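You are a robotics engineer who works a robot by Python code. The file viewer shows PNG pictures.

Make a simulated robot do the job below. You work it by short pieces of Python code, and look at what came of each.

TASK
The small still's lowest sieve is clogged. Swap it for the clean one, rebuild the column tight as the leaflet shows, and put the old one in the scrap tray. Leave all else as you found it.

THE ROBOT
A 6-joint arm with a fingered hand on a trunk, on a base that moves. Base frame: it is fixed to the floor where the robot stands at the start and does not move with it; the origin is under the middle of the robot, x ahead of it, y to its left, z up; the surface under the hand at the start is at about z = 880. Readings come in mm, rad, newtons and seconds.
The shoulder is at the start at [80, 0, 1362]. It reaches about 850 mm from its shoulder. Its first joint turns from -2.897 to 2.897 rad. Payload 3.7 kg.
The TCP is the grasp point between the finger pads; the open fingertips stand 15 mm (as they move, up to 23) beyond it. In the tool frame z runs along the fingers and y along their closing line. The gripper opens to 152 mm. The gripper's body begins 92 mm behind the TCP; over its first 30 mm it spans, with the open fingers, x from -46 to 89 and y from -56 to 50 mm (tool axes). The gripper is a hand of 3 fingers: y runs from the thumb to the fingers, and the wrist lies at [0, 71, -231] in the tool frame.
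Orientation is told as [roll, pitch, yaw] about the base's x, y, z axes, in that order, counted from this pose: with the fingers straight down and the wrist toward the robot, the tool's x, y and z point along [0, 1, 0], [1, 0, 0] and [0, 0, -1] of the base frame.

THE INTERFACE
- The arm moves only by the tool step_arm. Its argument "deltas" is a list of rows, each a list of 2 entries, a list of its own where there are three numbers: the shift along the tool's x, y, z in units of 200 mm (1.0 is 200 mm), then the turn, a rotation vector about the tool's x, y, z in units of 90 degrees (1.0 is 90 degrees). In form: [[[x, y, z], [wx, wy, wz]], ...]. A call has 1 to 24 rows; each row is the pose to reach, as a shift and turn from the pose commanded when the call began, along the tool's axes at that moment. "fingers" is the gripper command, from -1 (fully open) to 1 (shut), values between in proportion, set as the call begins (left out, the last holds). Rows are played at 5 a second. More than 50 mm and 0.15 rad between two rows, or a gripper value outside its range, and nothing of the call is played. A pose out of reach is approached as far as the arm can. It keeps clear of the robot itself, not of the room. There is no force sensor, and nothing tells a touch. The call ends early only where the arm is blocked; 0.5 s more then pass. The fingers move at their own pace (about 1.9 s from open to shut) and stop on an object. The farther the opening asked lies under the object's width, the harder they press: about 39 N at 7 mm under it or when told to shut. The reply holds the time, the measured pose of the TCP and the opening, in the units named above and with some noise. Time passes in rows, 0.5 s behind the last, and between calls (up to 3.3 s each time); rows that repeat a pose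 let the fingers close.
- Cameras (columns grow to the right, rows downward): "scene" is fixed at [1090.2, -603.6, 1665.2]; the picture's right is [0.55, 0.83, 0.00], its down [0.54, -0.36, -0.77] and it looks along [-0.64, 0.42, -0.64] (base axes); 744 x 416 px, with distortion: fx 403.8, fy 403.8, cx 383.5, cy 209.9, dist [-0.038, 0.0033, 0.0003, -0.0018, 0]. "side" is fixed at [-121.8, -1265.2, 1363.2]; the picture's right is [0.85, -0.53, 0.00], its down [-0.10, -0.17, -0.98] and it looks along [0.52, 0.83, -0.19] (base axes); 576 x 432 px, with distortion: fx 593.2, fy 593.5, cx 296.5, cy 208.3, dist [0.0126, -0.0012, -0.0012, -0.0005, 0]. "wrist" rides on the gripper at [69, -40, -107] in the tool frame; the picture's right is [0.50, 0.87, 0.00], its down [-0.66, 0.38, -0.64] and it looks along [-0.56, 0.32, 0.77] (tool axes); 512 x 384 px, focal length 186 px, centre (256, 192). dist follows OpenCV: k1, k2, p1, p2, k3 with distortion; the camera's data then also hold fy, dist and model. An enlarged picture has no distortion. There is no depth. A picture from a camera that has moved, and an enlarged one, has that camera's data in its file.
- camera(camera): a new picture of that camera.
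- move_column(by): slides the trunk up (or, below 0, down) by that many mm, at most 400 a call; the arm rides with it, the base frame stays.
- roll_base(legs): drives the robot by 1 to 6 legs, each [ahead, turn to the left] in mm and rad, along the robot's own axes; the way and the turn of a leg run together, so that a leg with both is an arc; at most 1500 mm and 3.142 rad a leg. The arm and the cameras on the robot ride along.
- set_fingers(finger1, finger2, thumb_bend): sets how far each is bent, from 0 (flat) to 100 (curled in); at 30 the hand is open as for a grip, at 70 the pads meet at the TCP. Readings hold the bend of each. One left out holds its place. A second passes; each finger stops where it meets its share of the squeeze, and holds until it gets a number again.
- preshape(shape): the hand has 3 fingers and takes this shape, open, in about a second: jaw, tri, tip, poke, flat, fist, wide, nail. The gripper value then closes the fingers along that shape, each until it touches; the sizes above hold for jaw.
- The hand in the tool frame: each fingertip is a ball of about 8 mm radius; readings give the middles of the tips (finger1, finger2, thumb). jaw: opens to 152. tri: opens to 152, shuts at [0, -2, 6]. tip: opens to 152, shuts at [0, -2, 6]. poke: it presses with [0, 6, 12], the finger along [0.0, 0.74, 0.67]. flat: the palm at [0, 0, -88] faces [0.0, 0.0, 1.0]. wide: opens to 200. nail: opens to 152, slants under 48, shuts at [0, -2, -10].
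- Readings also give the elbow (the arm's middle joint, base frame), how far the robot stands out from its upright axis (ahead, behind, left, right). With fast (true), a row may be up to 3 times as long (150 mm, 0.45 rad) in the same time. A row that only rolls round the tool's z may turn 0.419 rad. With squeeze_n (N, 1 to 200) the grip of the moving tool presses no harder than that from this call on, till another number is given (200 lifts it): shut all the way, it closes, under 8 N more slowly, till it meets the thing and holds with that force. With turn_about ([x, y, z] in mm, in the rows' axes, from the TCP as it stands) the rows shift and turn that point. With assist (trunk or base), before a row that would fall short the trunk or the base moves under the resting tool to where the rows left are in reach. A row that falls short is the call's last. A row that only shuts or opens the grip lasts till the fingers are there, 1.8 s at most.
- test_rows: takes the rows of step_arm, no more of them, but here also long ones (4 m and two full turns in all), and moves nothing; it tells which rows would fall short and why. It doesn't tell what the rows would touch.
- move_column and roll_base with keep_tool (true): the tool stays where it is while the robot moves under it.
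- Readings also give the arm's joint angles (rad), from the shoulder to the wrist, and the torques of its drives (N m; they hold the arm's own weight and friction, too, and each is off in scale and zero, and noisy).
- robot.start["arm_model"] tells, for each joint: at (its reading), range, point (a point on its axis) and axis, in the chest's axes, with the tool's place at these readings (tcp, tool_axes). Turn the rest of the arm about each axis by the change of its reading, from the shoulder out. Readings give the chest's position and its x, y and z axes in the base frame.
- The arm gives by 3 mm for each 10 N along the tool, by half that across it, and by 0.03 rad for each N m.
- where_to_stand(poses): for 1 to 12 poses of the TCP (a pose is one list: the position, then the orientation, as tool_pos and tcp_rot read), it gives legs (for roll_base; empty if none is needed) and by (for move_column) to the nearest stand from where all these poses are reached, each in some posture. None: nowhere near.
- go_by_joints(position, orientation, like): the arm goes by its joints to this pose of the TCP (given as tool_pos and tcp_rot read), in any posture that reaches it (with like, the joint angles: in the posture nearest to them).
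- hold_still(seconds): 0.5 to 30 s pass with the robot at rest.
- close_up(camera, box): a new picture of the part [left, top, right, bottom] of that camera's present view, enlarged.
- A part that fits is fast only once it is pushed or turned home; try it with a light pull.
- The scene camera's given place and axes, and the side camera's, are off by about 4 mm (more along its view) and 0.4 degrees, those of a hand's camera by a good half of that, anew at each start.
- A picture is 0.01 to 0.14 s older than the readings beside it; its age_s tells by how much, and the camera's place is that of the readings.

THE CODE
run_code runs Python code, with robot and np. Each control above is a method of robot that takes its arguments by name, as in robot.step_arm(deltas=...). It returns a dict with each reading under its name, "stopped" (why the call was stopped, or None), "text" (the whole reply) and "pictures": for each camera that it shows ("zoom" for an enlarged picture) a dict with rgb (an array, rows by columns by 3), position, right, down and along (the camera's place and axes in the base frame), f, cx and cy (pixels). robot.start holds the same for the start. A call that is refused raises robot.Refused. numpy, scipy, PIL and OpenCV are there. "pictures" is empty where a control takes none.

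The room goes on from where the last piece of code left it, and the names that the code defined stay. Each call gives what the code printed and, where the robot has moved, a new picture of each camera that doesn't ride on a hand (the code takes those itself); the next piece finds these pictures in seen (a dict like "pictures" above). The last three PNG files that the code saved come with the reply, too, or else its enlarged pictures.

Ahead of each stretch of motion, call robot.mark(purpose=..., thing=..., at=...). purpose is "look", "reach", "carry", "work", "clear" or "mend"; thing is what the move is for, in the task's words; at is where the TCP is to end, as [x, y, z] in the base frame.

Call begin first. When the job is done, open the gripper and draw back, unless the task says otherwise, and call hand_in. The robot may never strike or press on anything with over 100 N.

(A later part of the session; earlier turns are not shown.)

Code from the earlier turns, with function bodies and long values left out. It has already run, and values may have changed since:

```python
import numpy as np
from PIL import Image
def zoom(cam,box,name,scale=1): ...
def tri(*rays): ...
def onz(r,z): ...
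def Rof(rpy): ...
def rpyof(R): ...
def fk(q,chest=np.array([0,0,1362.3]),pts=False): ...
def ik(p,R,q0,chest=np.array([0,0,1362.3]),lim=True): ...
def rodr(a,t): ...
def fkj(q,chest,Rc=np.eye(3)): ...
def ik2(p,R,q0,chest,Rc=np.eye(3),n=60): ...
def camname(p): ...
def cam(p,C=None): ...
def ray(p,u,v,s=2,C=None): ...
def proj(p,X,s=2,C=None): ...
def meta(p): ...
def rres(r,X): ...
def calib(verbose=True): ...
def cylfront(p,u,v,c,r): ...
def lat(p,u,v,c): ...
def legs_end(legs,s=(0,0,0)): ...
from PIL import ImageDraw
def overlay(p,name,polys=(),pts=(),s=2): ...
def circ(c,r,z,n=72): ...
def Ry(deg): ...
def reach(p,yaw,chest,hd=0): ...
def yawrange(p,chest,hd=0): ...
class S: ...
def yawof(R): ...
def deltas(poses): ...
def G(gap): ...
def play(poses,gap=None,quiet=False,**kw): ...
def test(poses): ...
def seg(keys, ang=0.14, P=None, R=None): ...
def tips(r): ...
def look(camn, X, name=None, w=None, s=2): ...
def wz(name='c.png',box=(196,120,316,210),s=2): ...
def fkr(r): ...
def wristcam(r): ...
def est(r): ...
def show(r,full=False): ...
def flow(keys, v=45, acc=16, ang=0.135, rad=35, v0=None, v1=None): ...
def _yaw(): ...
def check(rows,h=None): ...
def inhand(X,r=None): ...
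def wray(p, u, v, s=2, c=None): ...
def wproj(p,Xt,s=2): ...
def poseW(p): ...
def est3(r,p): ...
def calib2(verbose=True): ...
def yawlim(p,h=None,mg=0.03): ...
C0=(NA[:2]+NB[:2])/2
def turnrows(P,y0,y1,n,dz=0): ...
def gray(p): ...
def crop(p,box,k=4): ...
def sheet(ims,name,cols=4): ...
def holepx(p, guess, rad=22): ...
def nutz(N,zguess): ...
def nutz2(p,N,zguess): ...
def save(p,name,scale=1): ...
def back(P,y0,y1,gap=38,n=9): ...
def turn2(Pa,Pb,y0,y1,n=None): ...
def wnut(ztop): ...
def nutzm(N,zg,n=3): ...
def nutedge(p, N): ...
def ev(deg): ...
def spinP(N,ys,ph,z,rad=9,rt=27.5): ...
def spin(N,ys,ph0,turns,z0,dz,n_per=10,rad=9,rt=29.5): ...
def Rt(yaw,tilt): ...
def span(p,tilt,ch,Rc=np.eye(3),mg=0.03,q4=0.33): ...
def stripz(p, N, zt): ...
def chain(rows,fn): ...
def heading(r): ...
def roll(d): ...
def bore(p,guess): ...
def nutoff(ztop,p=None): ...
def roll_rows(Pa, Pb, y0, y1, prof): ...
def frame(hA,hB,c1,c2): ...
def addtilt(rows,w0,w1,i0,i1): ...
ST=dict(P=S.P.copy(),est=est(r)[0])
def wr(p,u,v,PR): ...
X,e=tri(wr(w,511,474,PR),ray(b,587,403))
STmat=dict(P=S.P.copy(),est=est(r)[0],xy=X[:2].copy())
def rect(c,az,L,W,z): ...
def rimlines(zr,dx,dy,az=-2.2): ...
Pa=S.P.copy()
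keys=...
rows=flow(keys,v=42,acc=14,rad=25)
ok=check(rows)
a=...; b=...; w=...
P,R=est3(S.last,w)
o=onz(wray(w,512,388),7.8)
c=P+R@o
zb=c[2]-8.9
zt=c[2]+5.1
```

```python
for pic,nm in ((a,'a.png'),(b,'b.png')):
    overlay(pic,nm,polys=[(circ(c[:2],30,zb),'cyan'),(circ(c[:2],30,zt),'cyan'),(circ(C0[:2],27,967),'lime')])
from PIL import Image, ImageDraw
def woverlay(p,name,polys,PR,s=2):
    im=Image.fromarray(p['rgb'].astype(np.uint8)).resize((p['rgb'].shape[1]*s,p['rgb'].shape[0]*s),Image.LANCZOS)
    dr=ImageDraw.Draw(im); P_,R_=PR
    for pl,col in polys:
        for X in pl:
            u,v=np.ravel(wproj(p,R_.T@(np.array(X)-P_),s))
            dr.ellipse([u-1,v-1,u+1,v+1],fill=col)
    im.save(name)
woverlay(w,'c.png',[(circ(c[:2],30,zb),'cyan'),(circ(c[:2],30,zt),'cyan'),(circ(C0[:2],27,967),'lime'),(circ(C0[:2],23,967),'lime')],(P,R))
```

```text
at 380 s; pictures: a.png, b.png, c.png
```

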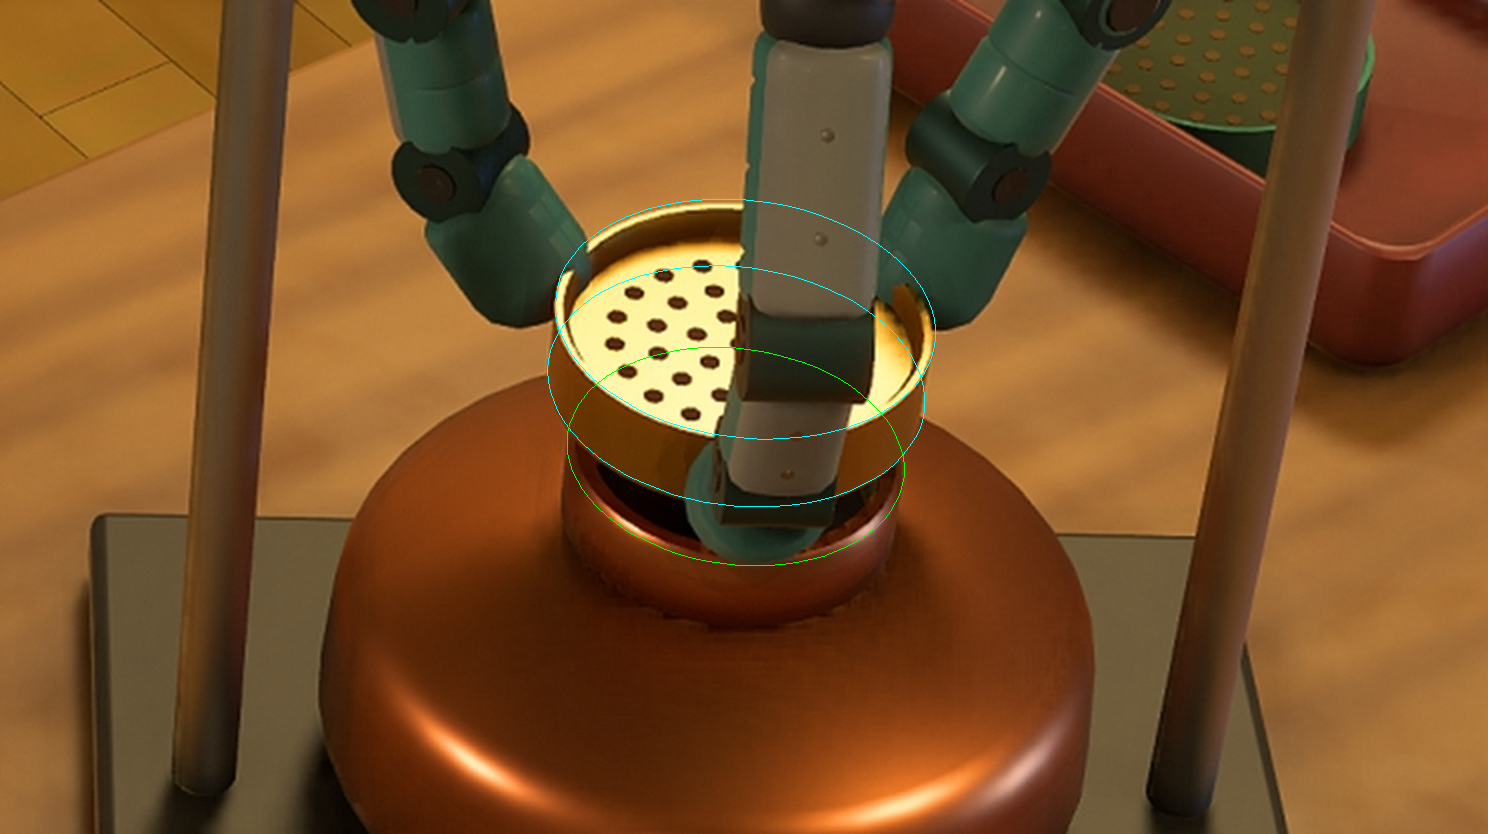

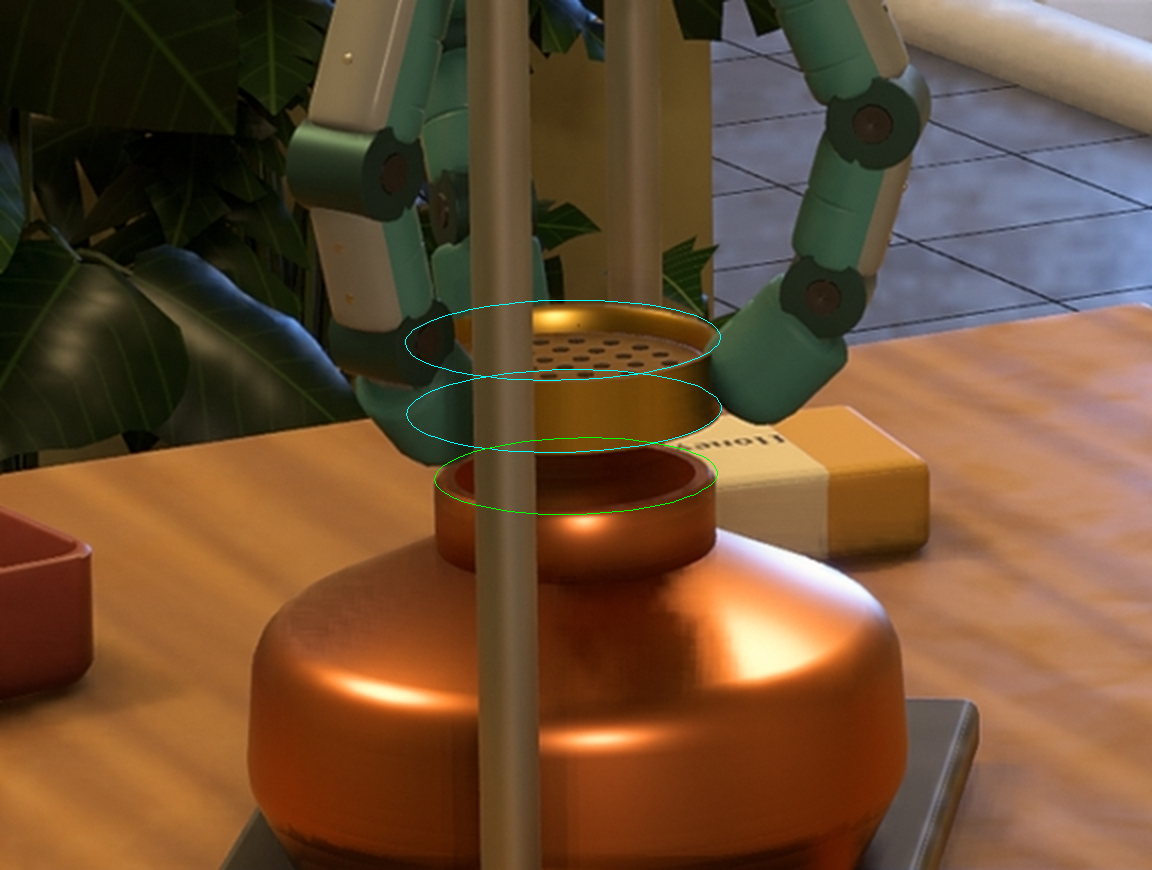

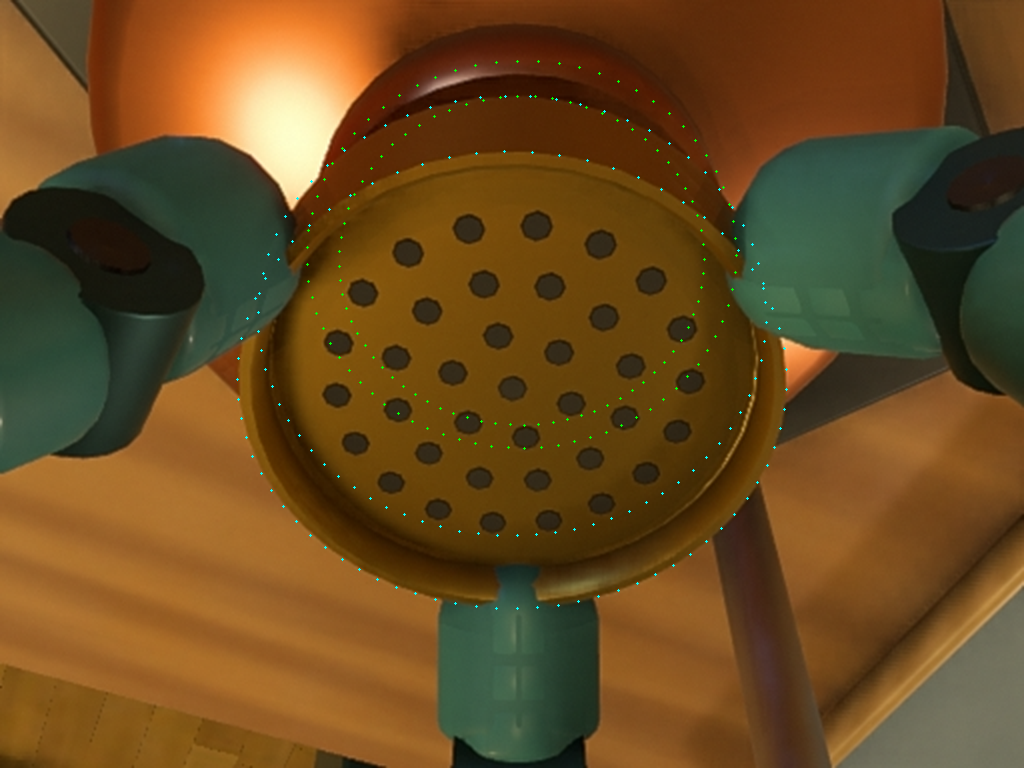

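```python
Pb=S.P+np.array([2.2,-0.3,-11.0])
r=play([(S.P+np.array([1.6,-0.2,-6]),S.R),(Pb,S.R)])
w=wz('c.png',box=(176,110,336,230))
P,R=est3(S.last,w); c=P+R@onz(wray(w,512,388),7.8); print(P,'sieve plate centre',c)
zb=c[2]-8.9; zt=c[2]+5.1
a=look('scene',np.array([516.,-6.,972.]),None,w=70)
b=look('side',np.array([516.,-6.,972.]),None,w=60)
for pic,nm in ((a,'a.png'),(b,'b.png')):
    overlay(pic,nm,polys=[(circ(c[:2],29.7,zb),'cyan'),(circ(c[:2],29.7,zt),'cyan'),(circ(C0[:2],27,967),'lime')])
```

```text
t 380.9 pos [516.6   -6.19 985.76] err [-1.6  -0.39  0.76] rot err [ 0.08  0.09 -0.1 ] yaw -96.1 gap 54.0 r [34.92 34.72 36.5 ] tz [4.8 5.5 5.8] stop None
   q [-0.361, 0.552, 0.0, 1.204, 0.616, -1.421, 2.063] tau [0.95, 14.41, -0.34, 6.45, 0.32, 0.4, 0.12] chest z 1474.8
[516.54  -6.11 985.37] sieve plate centre [516.93  -5.76 977.57]
at 381 s; pictures: scene, side, c.png, a.png, b.png
```

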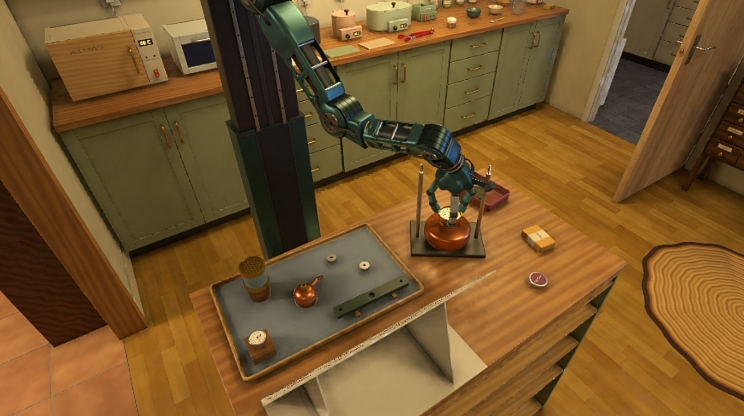

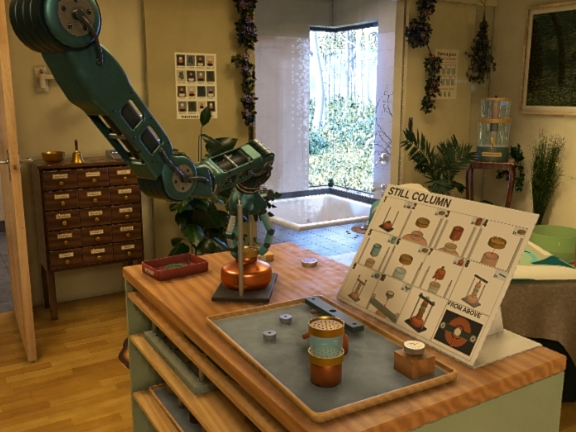

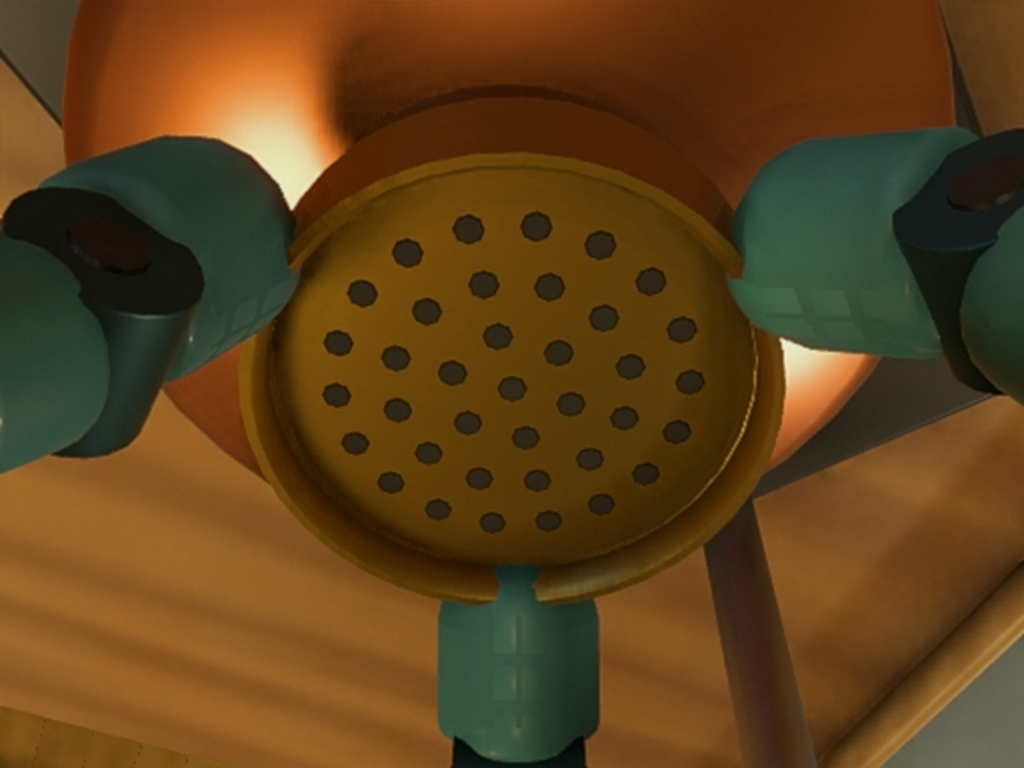

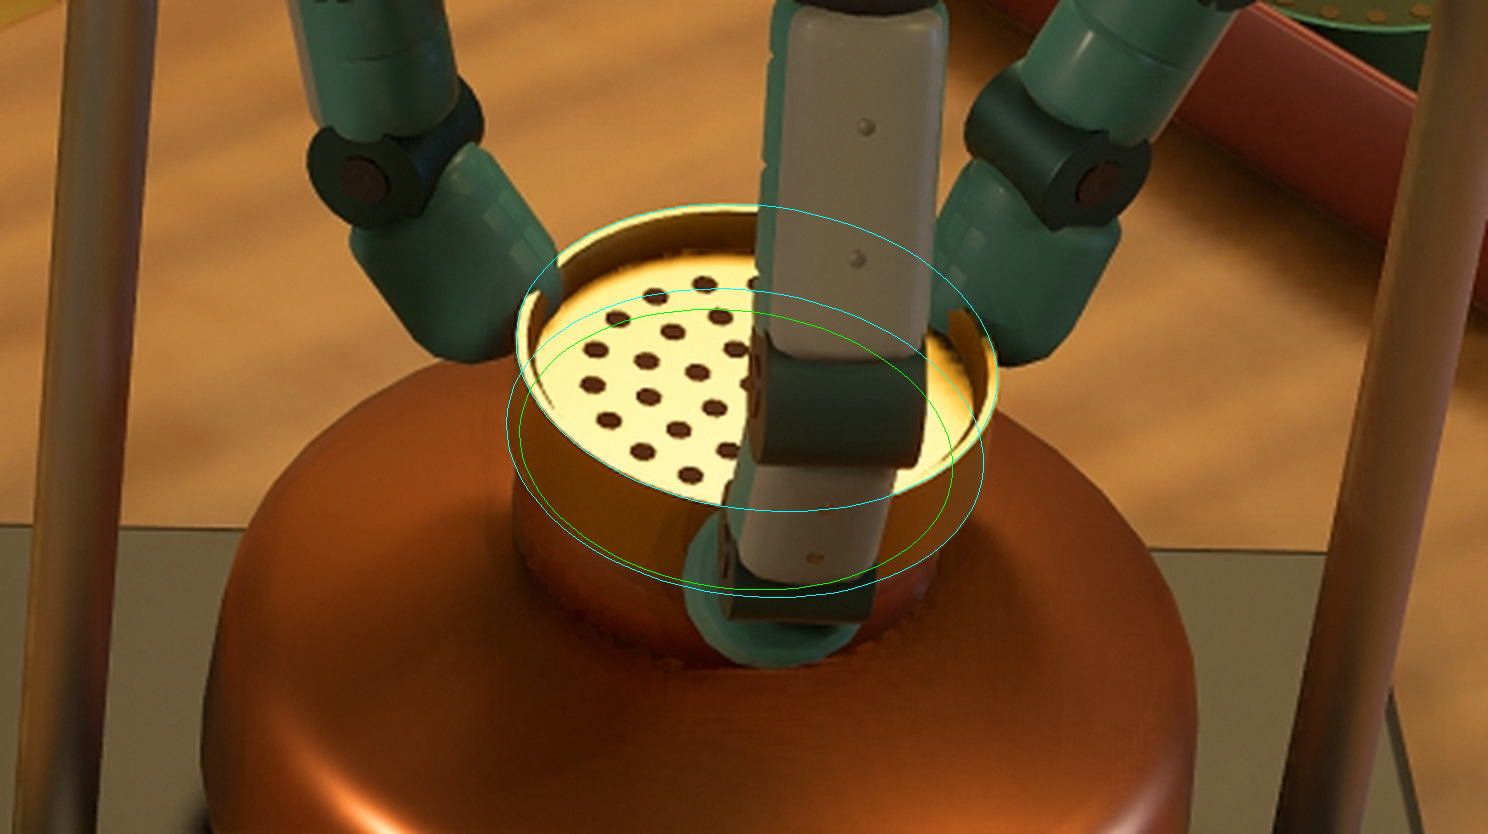

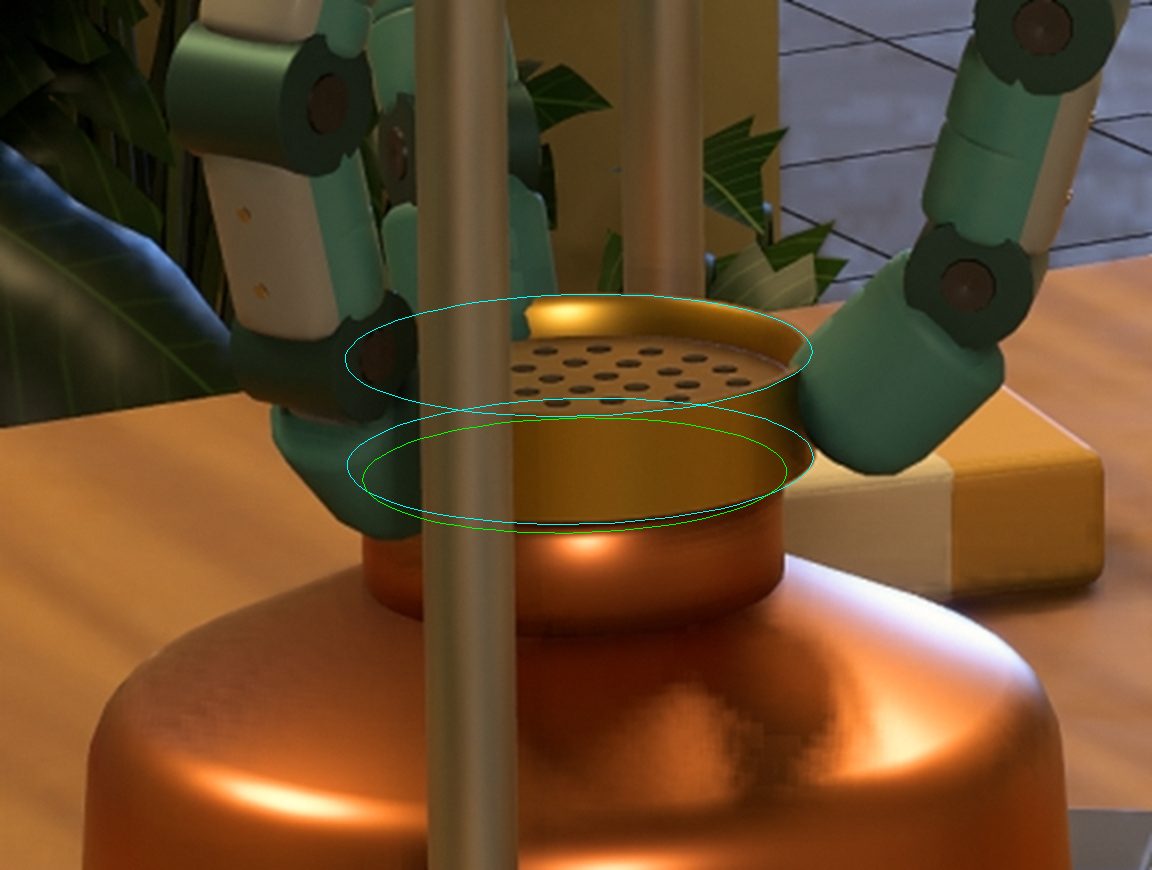

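```python
P0_=S.P.copy()
rows=[(P0_+np.array([-1.9,-0.5,-0.5]),S.R),(P0_+np.array([-1.9,-0.5,-2.5]),S.R),(P0_+np.array([-1.9,-0.5,-5.0]),S.R),(P0_+np.array([-1.9,-0.5,-7.0]),S.R)]
r=play(rows)
w=wz('c.png',box=(176,110,336,230))
P,R=est3(S.last,w); c=P+R@onz(wray(w,512,388),7.8); print(P,'sieve plate centre',c)
a=look('scene',np.array([516.,-6.,972.]),None,w=70)
b=look('side',np.array([516.,-6.,972.]),None,w=60)
for pic,nm in ((a,'a.png'),(b,'b.png')):
    overlay(pic,nm,polys=[(circ(C0[:2],29.7,962.2),'cyan'),(circ(C0[:2],29.7,976.3),'cyan')])
```

```text
t 382.2 pos [514.5   -6.47 978.47] err [-1.8  -0.17  0.47] rot err [ 0.11  0.03 -0.1 ] yaw -96.1 gap 54.5 r [34.37 34.72 35.01] tz [6.3 5.5 5.9] stop None
   q [-0.363, 0.545, 0.0, 1.19, 0.618, -1.401, 2.051] tau [0.62, 13.71, -0.29, 5.5, 0.41, 0.41, 0.26] chest z 1474.8
[514.77  -6.51 978.35] sieve plate centre [515.17  -6.15 970.56]
at 382 s; pictures: scene, side, c.png, a.png, b.png
```

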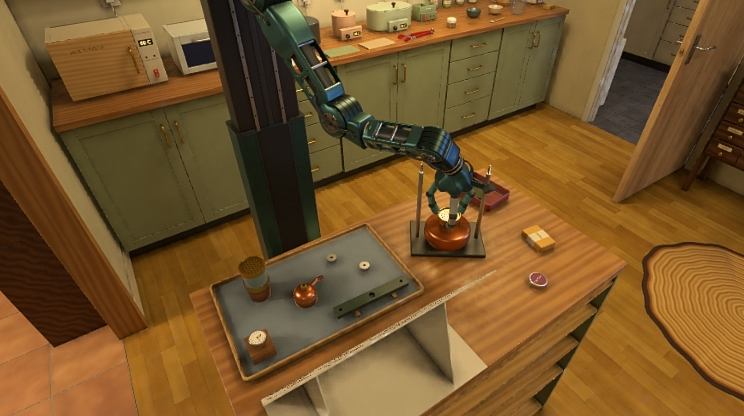

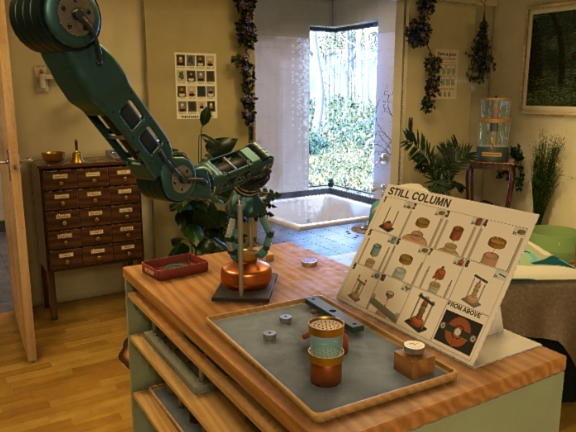

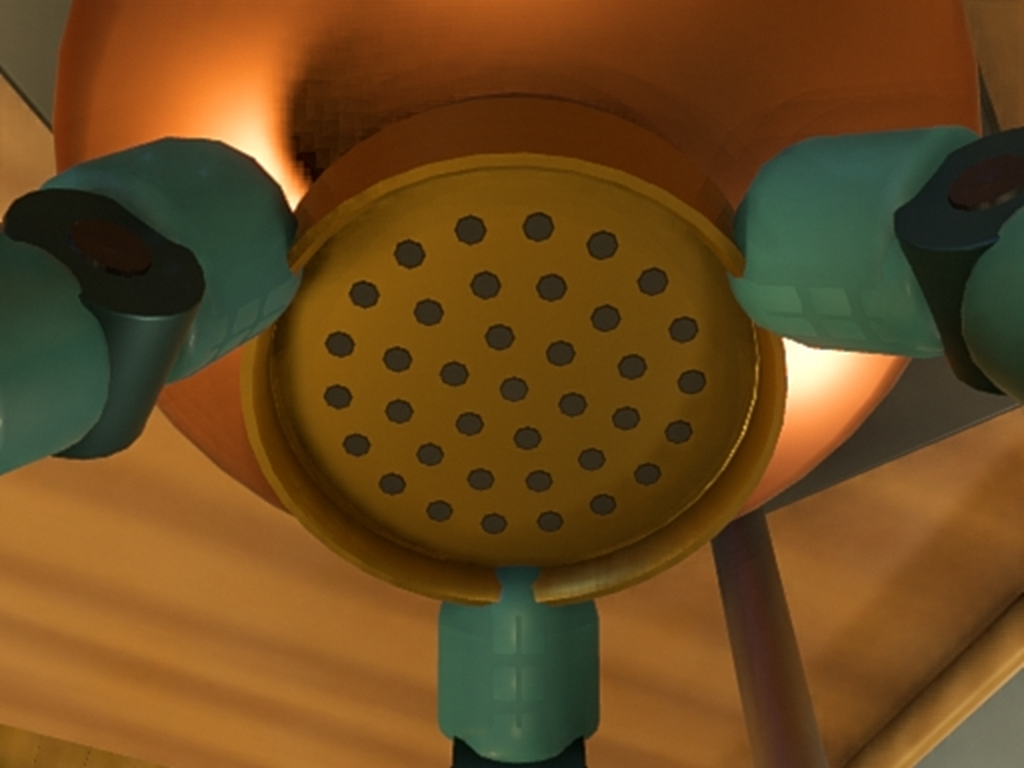

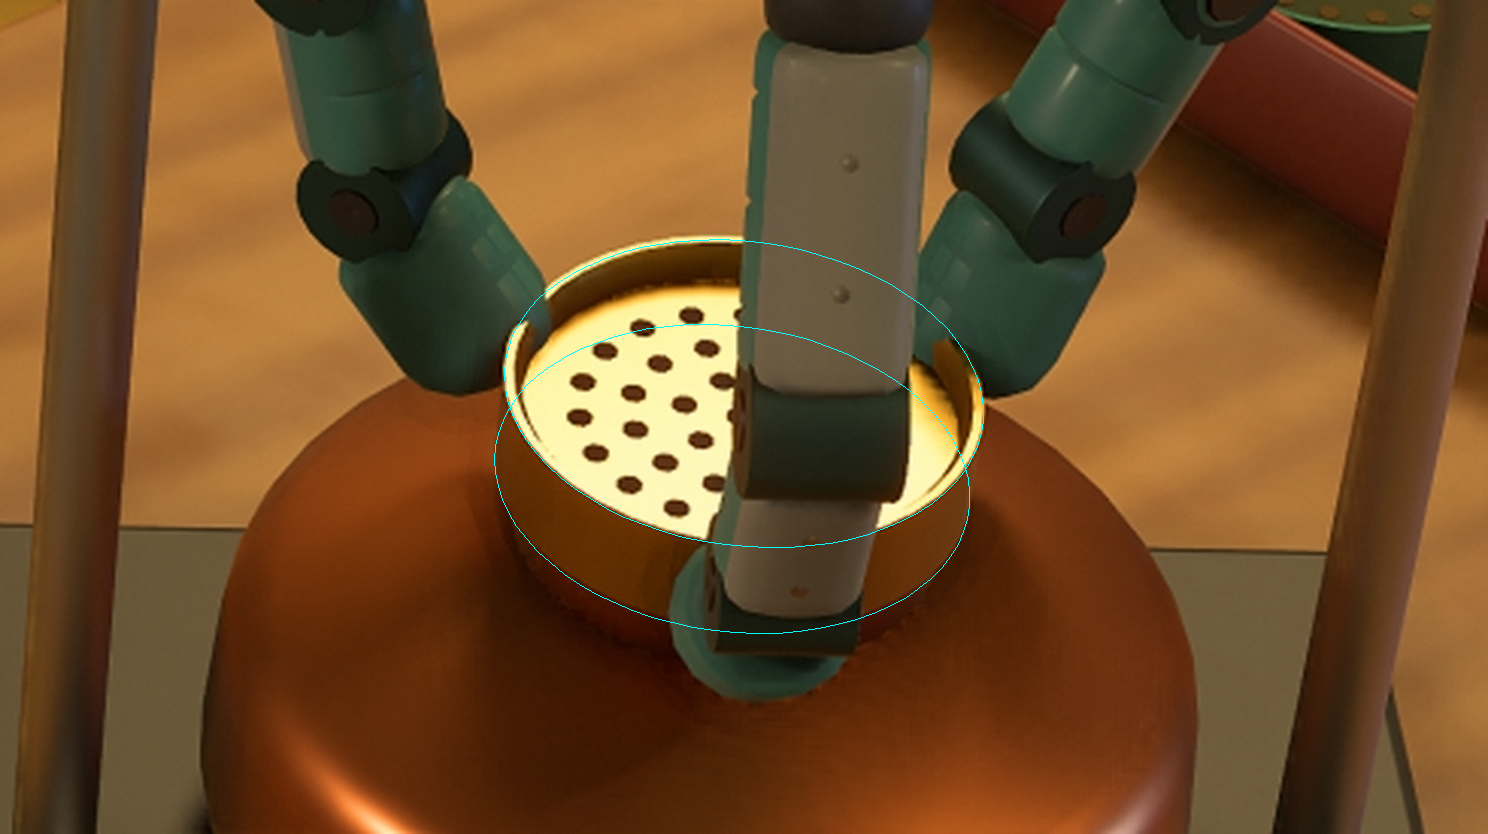

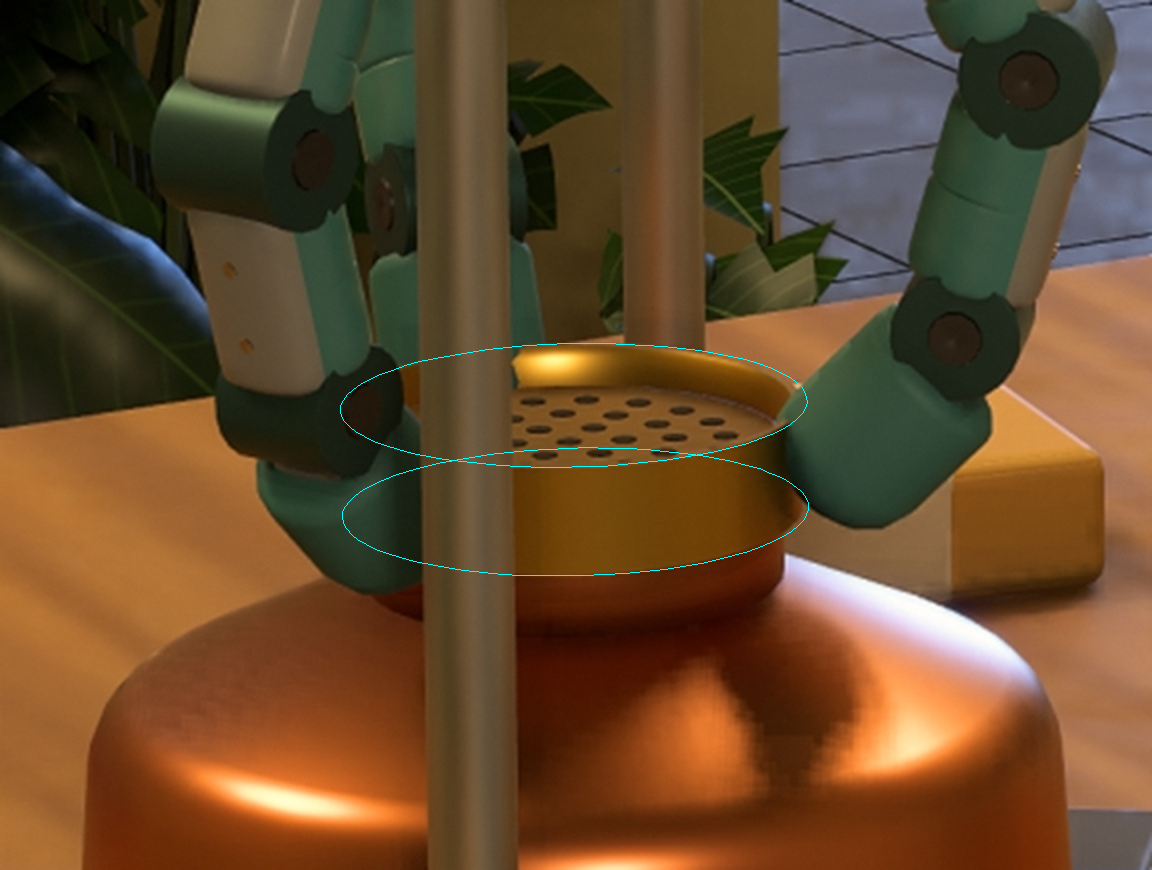

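```python
print(STmat); print(ST)
a=look('scene',np.array([410.,-505.,940.]),'a.png',w=90)
b=look('side',np.array([410.,-505.,940.]),'b.png',w=80)
```

```text
{'P': array([ 408.  , -505.  ,  916.73]), 'est': array([ 409.47, -505.64,  917.93]), 'xy': array([ 410.37, -504.77])}
{'P': array([ 516.37,   -5.92, 1005.  ]), 'est': array([ 517.26,   -6.9 , 1005.67])}
at 382 s; pictures: a.png, b.png
```

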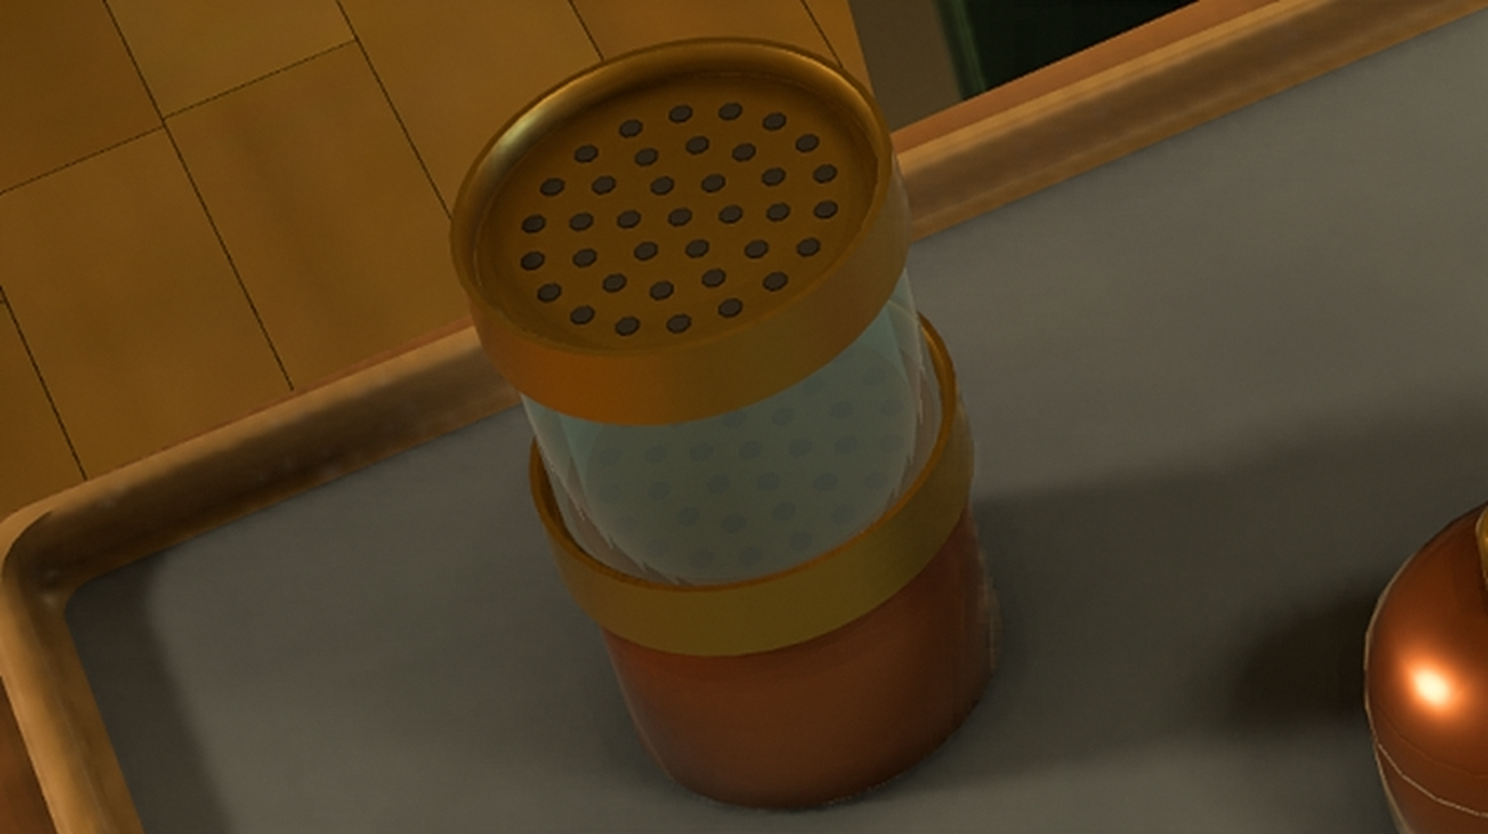

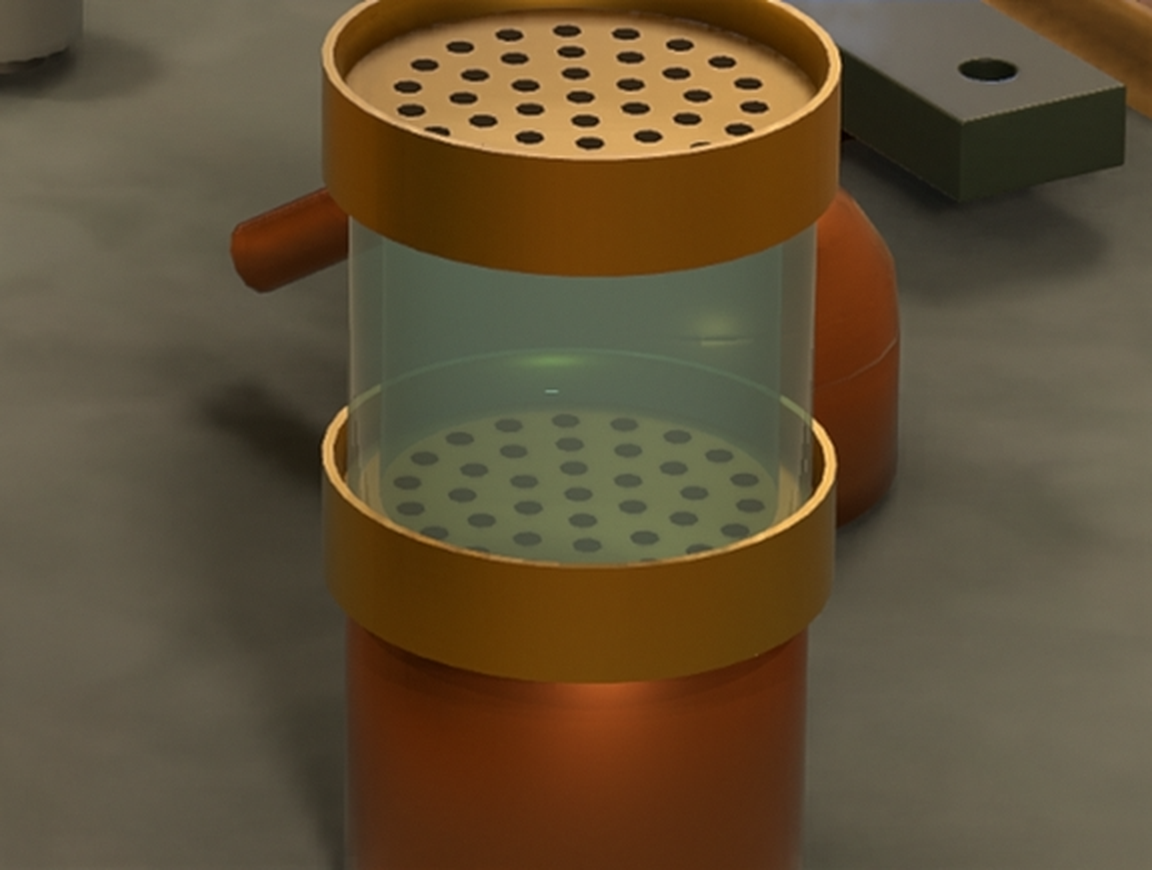

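```python
X=tri([ray(a,679,216),ray(b,580,97)]) if True else None
print(X)
print(onz(ray(a,679,216),982.5),onz(ray(b,580,97),982.5))
for p in [(490,-300,1130),(470,-400,1090),(430,-480,1050),(409,-505,1030),(409,-505,917),(409,-505,1000),(440,-450,1060),(490,-300,1178),(508,-150,1178),(512,-100,1178),(516,-6,1178)]:
    print(p,yawlim(np.array(p,float)))
```

```text
Traceback (most recent call last):
  File "code85", line 1, in <module>
    X=tri([ray(a,679,216),ray(b,580,97)]) if True else None
      ~~~^^^^^^^^^^^^^^^^^^^^^^^^^^^^^^^^
  File "code6", line 11, in tri
    M=np.eye(3)-np.outer(d,d);A+=M;b+=M@o
      ~~~~~~~~~^~~~~~~~~~~~~~
ValueError: operands could not be broadcast together with shapes (3,3) (6,6)
at 382 s; pictures: none, as the robot has not moved
```

```python
X=tri(ray(a,679,216),ray(b,580,97))
print(X)
print(onz(ray(a,679,216),982.5),onz(ray(b,580,97),982.5))
for p in [(490,-300,1130),(470,-400,1090),(430,-480,1050),(409,-505,1030),(409,-505,917),(409,-505,1000),(440,-450,1060),(490,-300,1178),(508,-150,1178),(512,-100,1178),(516,-6,1178)]:
    print(p,yawlim(np.array(p,float)))
```

```text
(array([ 409.85, -505.26,  981.97]), [0.07, 0.07])
[ 410.31 -505.28  982.5 ] [ 409.1  -506.43  982.5 ]
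(490, -300, 1130) (-173, -131)
(470, -400, 1090) (-189, -131)
(430, -480, 1050) (-201, -131)
(409, -505, 1030) (-207, -131)
(409, -505, 917) (-209, -85)
(409, -505, 1000) (-207, -123)
(440, -450, 1060) (-197, -131)
(490, -300, 1178) (-171, -161)
(508, -150, 1178) (-151, -125)
(512, -100, 1178) (-147, -109)
(516, -6, 1178) (-137, -83)
at 382 s; pictures: none, as the robot has not moved
```

```python
SV1={'P':S.P.copy(),'est':P.copy()}
Pa=S.P.copy()
keys=[(np.array([Pa[0],Pa[1],1120.]),-96.),(np.array([516.0,-6,1171.]),-99.),(np.array([508,-150,1169.]),-129.),(np.array([488,-290,1115.]),-144.),(np.array([408.4,-504.7,1050.]),-152.),(np.array([408.4,-504.7,990.]),-152.)]
rows=flow(keys,v=47,acc=16,rad=25,v1=28)
print(len(rows)); ok=check(rows)
for p,R_ in rows: print(np.round(p,1), round(float(np.degrees(np.arctan2(R_[1,1],R_[0,1]))),1))
keys=[(np.array([Pa[0],Pa[1],1120.]),-96.),(np.array([516.0,-6,1171.]),-99.),(np.array([508,-150,1169.]),-129.),(np.array([488,-290,1115.]),-144.),(np.array([408.4,-504.7,1050.]),-152.),(np.array([408.4,-504.7,917.]),-152.)]
rows=flow(keys,v=47,acc=16,rad=25)
print(len(rows)); ok=check(rows)
for p,R_ in rows: print(np.round(p,1), round(float(np.degrees(np.arctan2(R_[1,1],R_[0,1]))),1))
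```

```text
19
rows 19 bad [] margin 0.078 q end [ 0.82  0.33  0.    1.6   0.67 -1.67  2.01]
[516.3  -6.3 987.6] -96.0
[ 516.3   -6.3 1013. ] -96.0
[ 516.3   -6.3 1054.5] -96.0
[ 516.3   -6.3 1101.3] -96.0
[ 516.1   -6.2 1148.1] -97.7
[ 514.5  -32.9 1170.6] -104.6
[ 512.5  -69.9 1170.1] -112.3
[ 510.4 -106.9 1169.6] -120.0
[ 507.9 -145.9 1167.5] -127.7
[ 502.3 -190.1 1153.5] -133.3
[ 496.1 -233.3 1136.9] -137.9
[ 489.7 -276.6 1120.2] -142.5
[ 477.1 -319.3 1106.1] -145.1
[ 461.5 -361.6 1093.3] -146.7
[ 445.8 -403.8 1080.6] -148.2
[ 430.2 -446.  1067.8] -149.8
[ 414.6 -488.  1054.5] -151.4
[ 408.4 -504.7 1017.9] -152.0
[ 408.4 -504.7  990. ] -152.0
22
rows 22 bad [] margin 0.079 q end [ 0.82  0.31  0.    1.35  0.67 -1.46  1.84]
[516.3  -6.3 987.4] -96.0
[ 516.3   -6.3 1012.4] -96.0
[ 516.3   -6.3 1053.1] -96.0
[ 516.3   -6.3 1099.1] -96.0
[ 516.2   -6.2 1145.1] -97.5
[ 514.7  -29.9 1170.6] -104.0
[ 512.7  -66.2 1170.2] -111.5
[ 510.6 -102.5 1169.7] -119.1
[ 508.4 -139.9 1168.4] -126.7
[ 503.2 -183.4 1156.1] -132.6
[ 497.2 -225.9 1139.7] -137.1
[ 491.1 -268.5 1123.3] -141.7
[ 480.3 -310.6 1108.8] -144.8
[ 465.  -352.1 1096.2] -146.3
[ 449.6 -393.6 1083.6] -147.9
[ 434.2 -435.  1071.1] -149.4
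[ 418.9 -476.5 1058.5] -150.9
[ 408.5 -504.5 1028.7] -152.0
[ 408.4 -504.7  982.7] -152.0
[ 408.4 -504.7  945.2] -152.0
[ 408.4 -504.7  923.3] -152.0
[ 408.4 -504.7  917. ] -152.0
at 382 s; pictures: none, as the robot has not moved
```

```python
keys=[(np.array([Pa[0],Pa[1],1120.]),-96.),(np.array([516.0,-6,1171.]),-99.),(np.array([508,-150,1169.]),-129.),(np.array([488,-290,1118.]),-144.),(np.array([408.4,-504.7,1065.]),-152.),(np.array([408.4,-504.7,917.]),-152.)]
rows=flow(keys,v=44,acc=14,rad=25)
print(len(rows)); ok=check(rows)
print([np.round(p,0).tolist() for p,_ in rows[-8:]])
if ok and len(rows)<=24:
    robot.mark(purpose="clear",thing="clean sieve",at=[float(Pa[0]),float(Pa[1]),1170.])
    r=play([(S.P,S.R)],gap=77)
    robot.mark(purpose="reach",thing="copper tube with the upper sieves and glass",at=[408.4,-504.7,917.])
    r=play(rows)
    w=wz('c.png',box=(156,90,356,240))
    print(est3(S.last,w))
    a=look('scene',np.array([410.,-505.,930.]),'a.png',w=110)
    b=look('side',np.array([410.,-505.,940.]),'b.png',w=110)
```

```text
24
rows 24 bad [] margin 0.078 q end [ 0.82  0.31  0.    1.35  0.67 -1.46  1.84]
[[437.0, -429.0, 1084.0], [422.0, -467.0, 1074.0], [410.0, -501.0, 1056.0], [408.0, -505.0, 1015.0], [408.0, -505.0, 973.0], [408.0, -505.0, 941.0], [408.0, -505.0, 922.0], [408.0, -505.0, 917.0]]
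t 383.6 pos [514.17  -6.62 978.13] err [-2.13 -0.32  0.13] rot err [ 0.11  0.04 -0.1 ] yaw -96.1 gap 76.3 r [46.51 45.69 46.2 ] tz [6.3 5.9 6.5] stop None
   q [-0.363, 0.543, 0.0, 1.192, 0.618, -1.401, 2.051] tau [1.45, 14.3, -0.5, 5.14, 0.43, 0.27, 0.17] chest z 1474.8
t 388.9 pos [ 407.   -504.89  917.46] err [-1.4  -0.19  0.46] rot err [-0.03  0.22 -0.15] yaw -152.2 gap 76.5 r [46.51 45.69 46.2 ] tz [6.3 5.9 6.5] stop None
   q [0.82, 0.305, 0.0, 1.358, 0.668, -1.468, 1.845] tau [0.94, 11.09, -0.62, 6.09, 0.44, 0.2, 0.14] chest z 1474.8
(array([ 407.07, -505.04,  917.63]), array([[ 0.47, -0.88, -0.  ],
       [-0.88, -0.47, -0.  ],
       [-0.  ,  0.  , -1.  ]]))
at 389 s; pictures: scene, side, c.png, a.png, b.png
```

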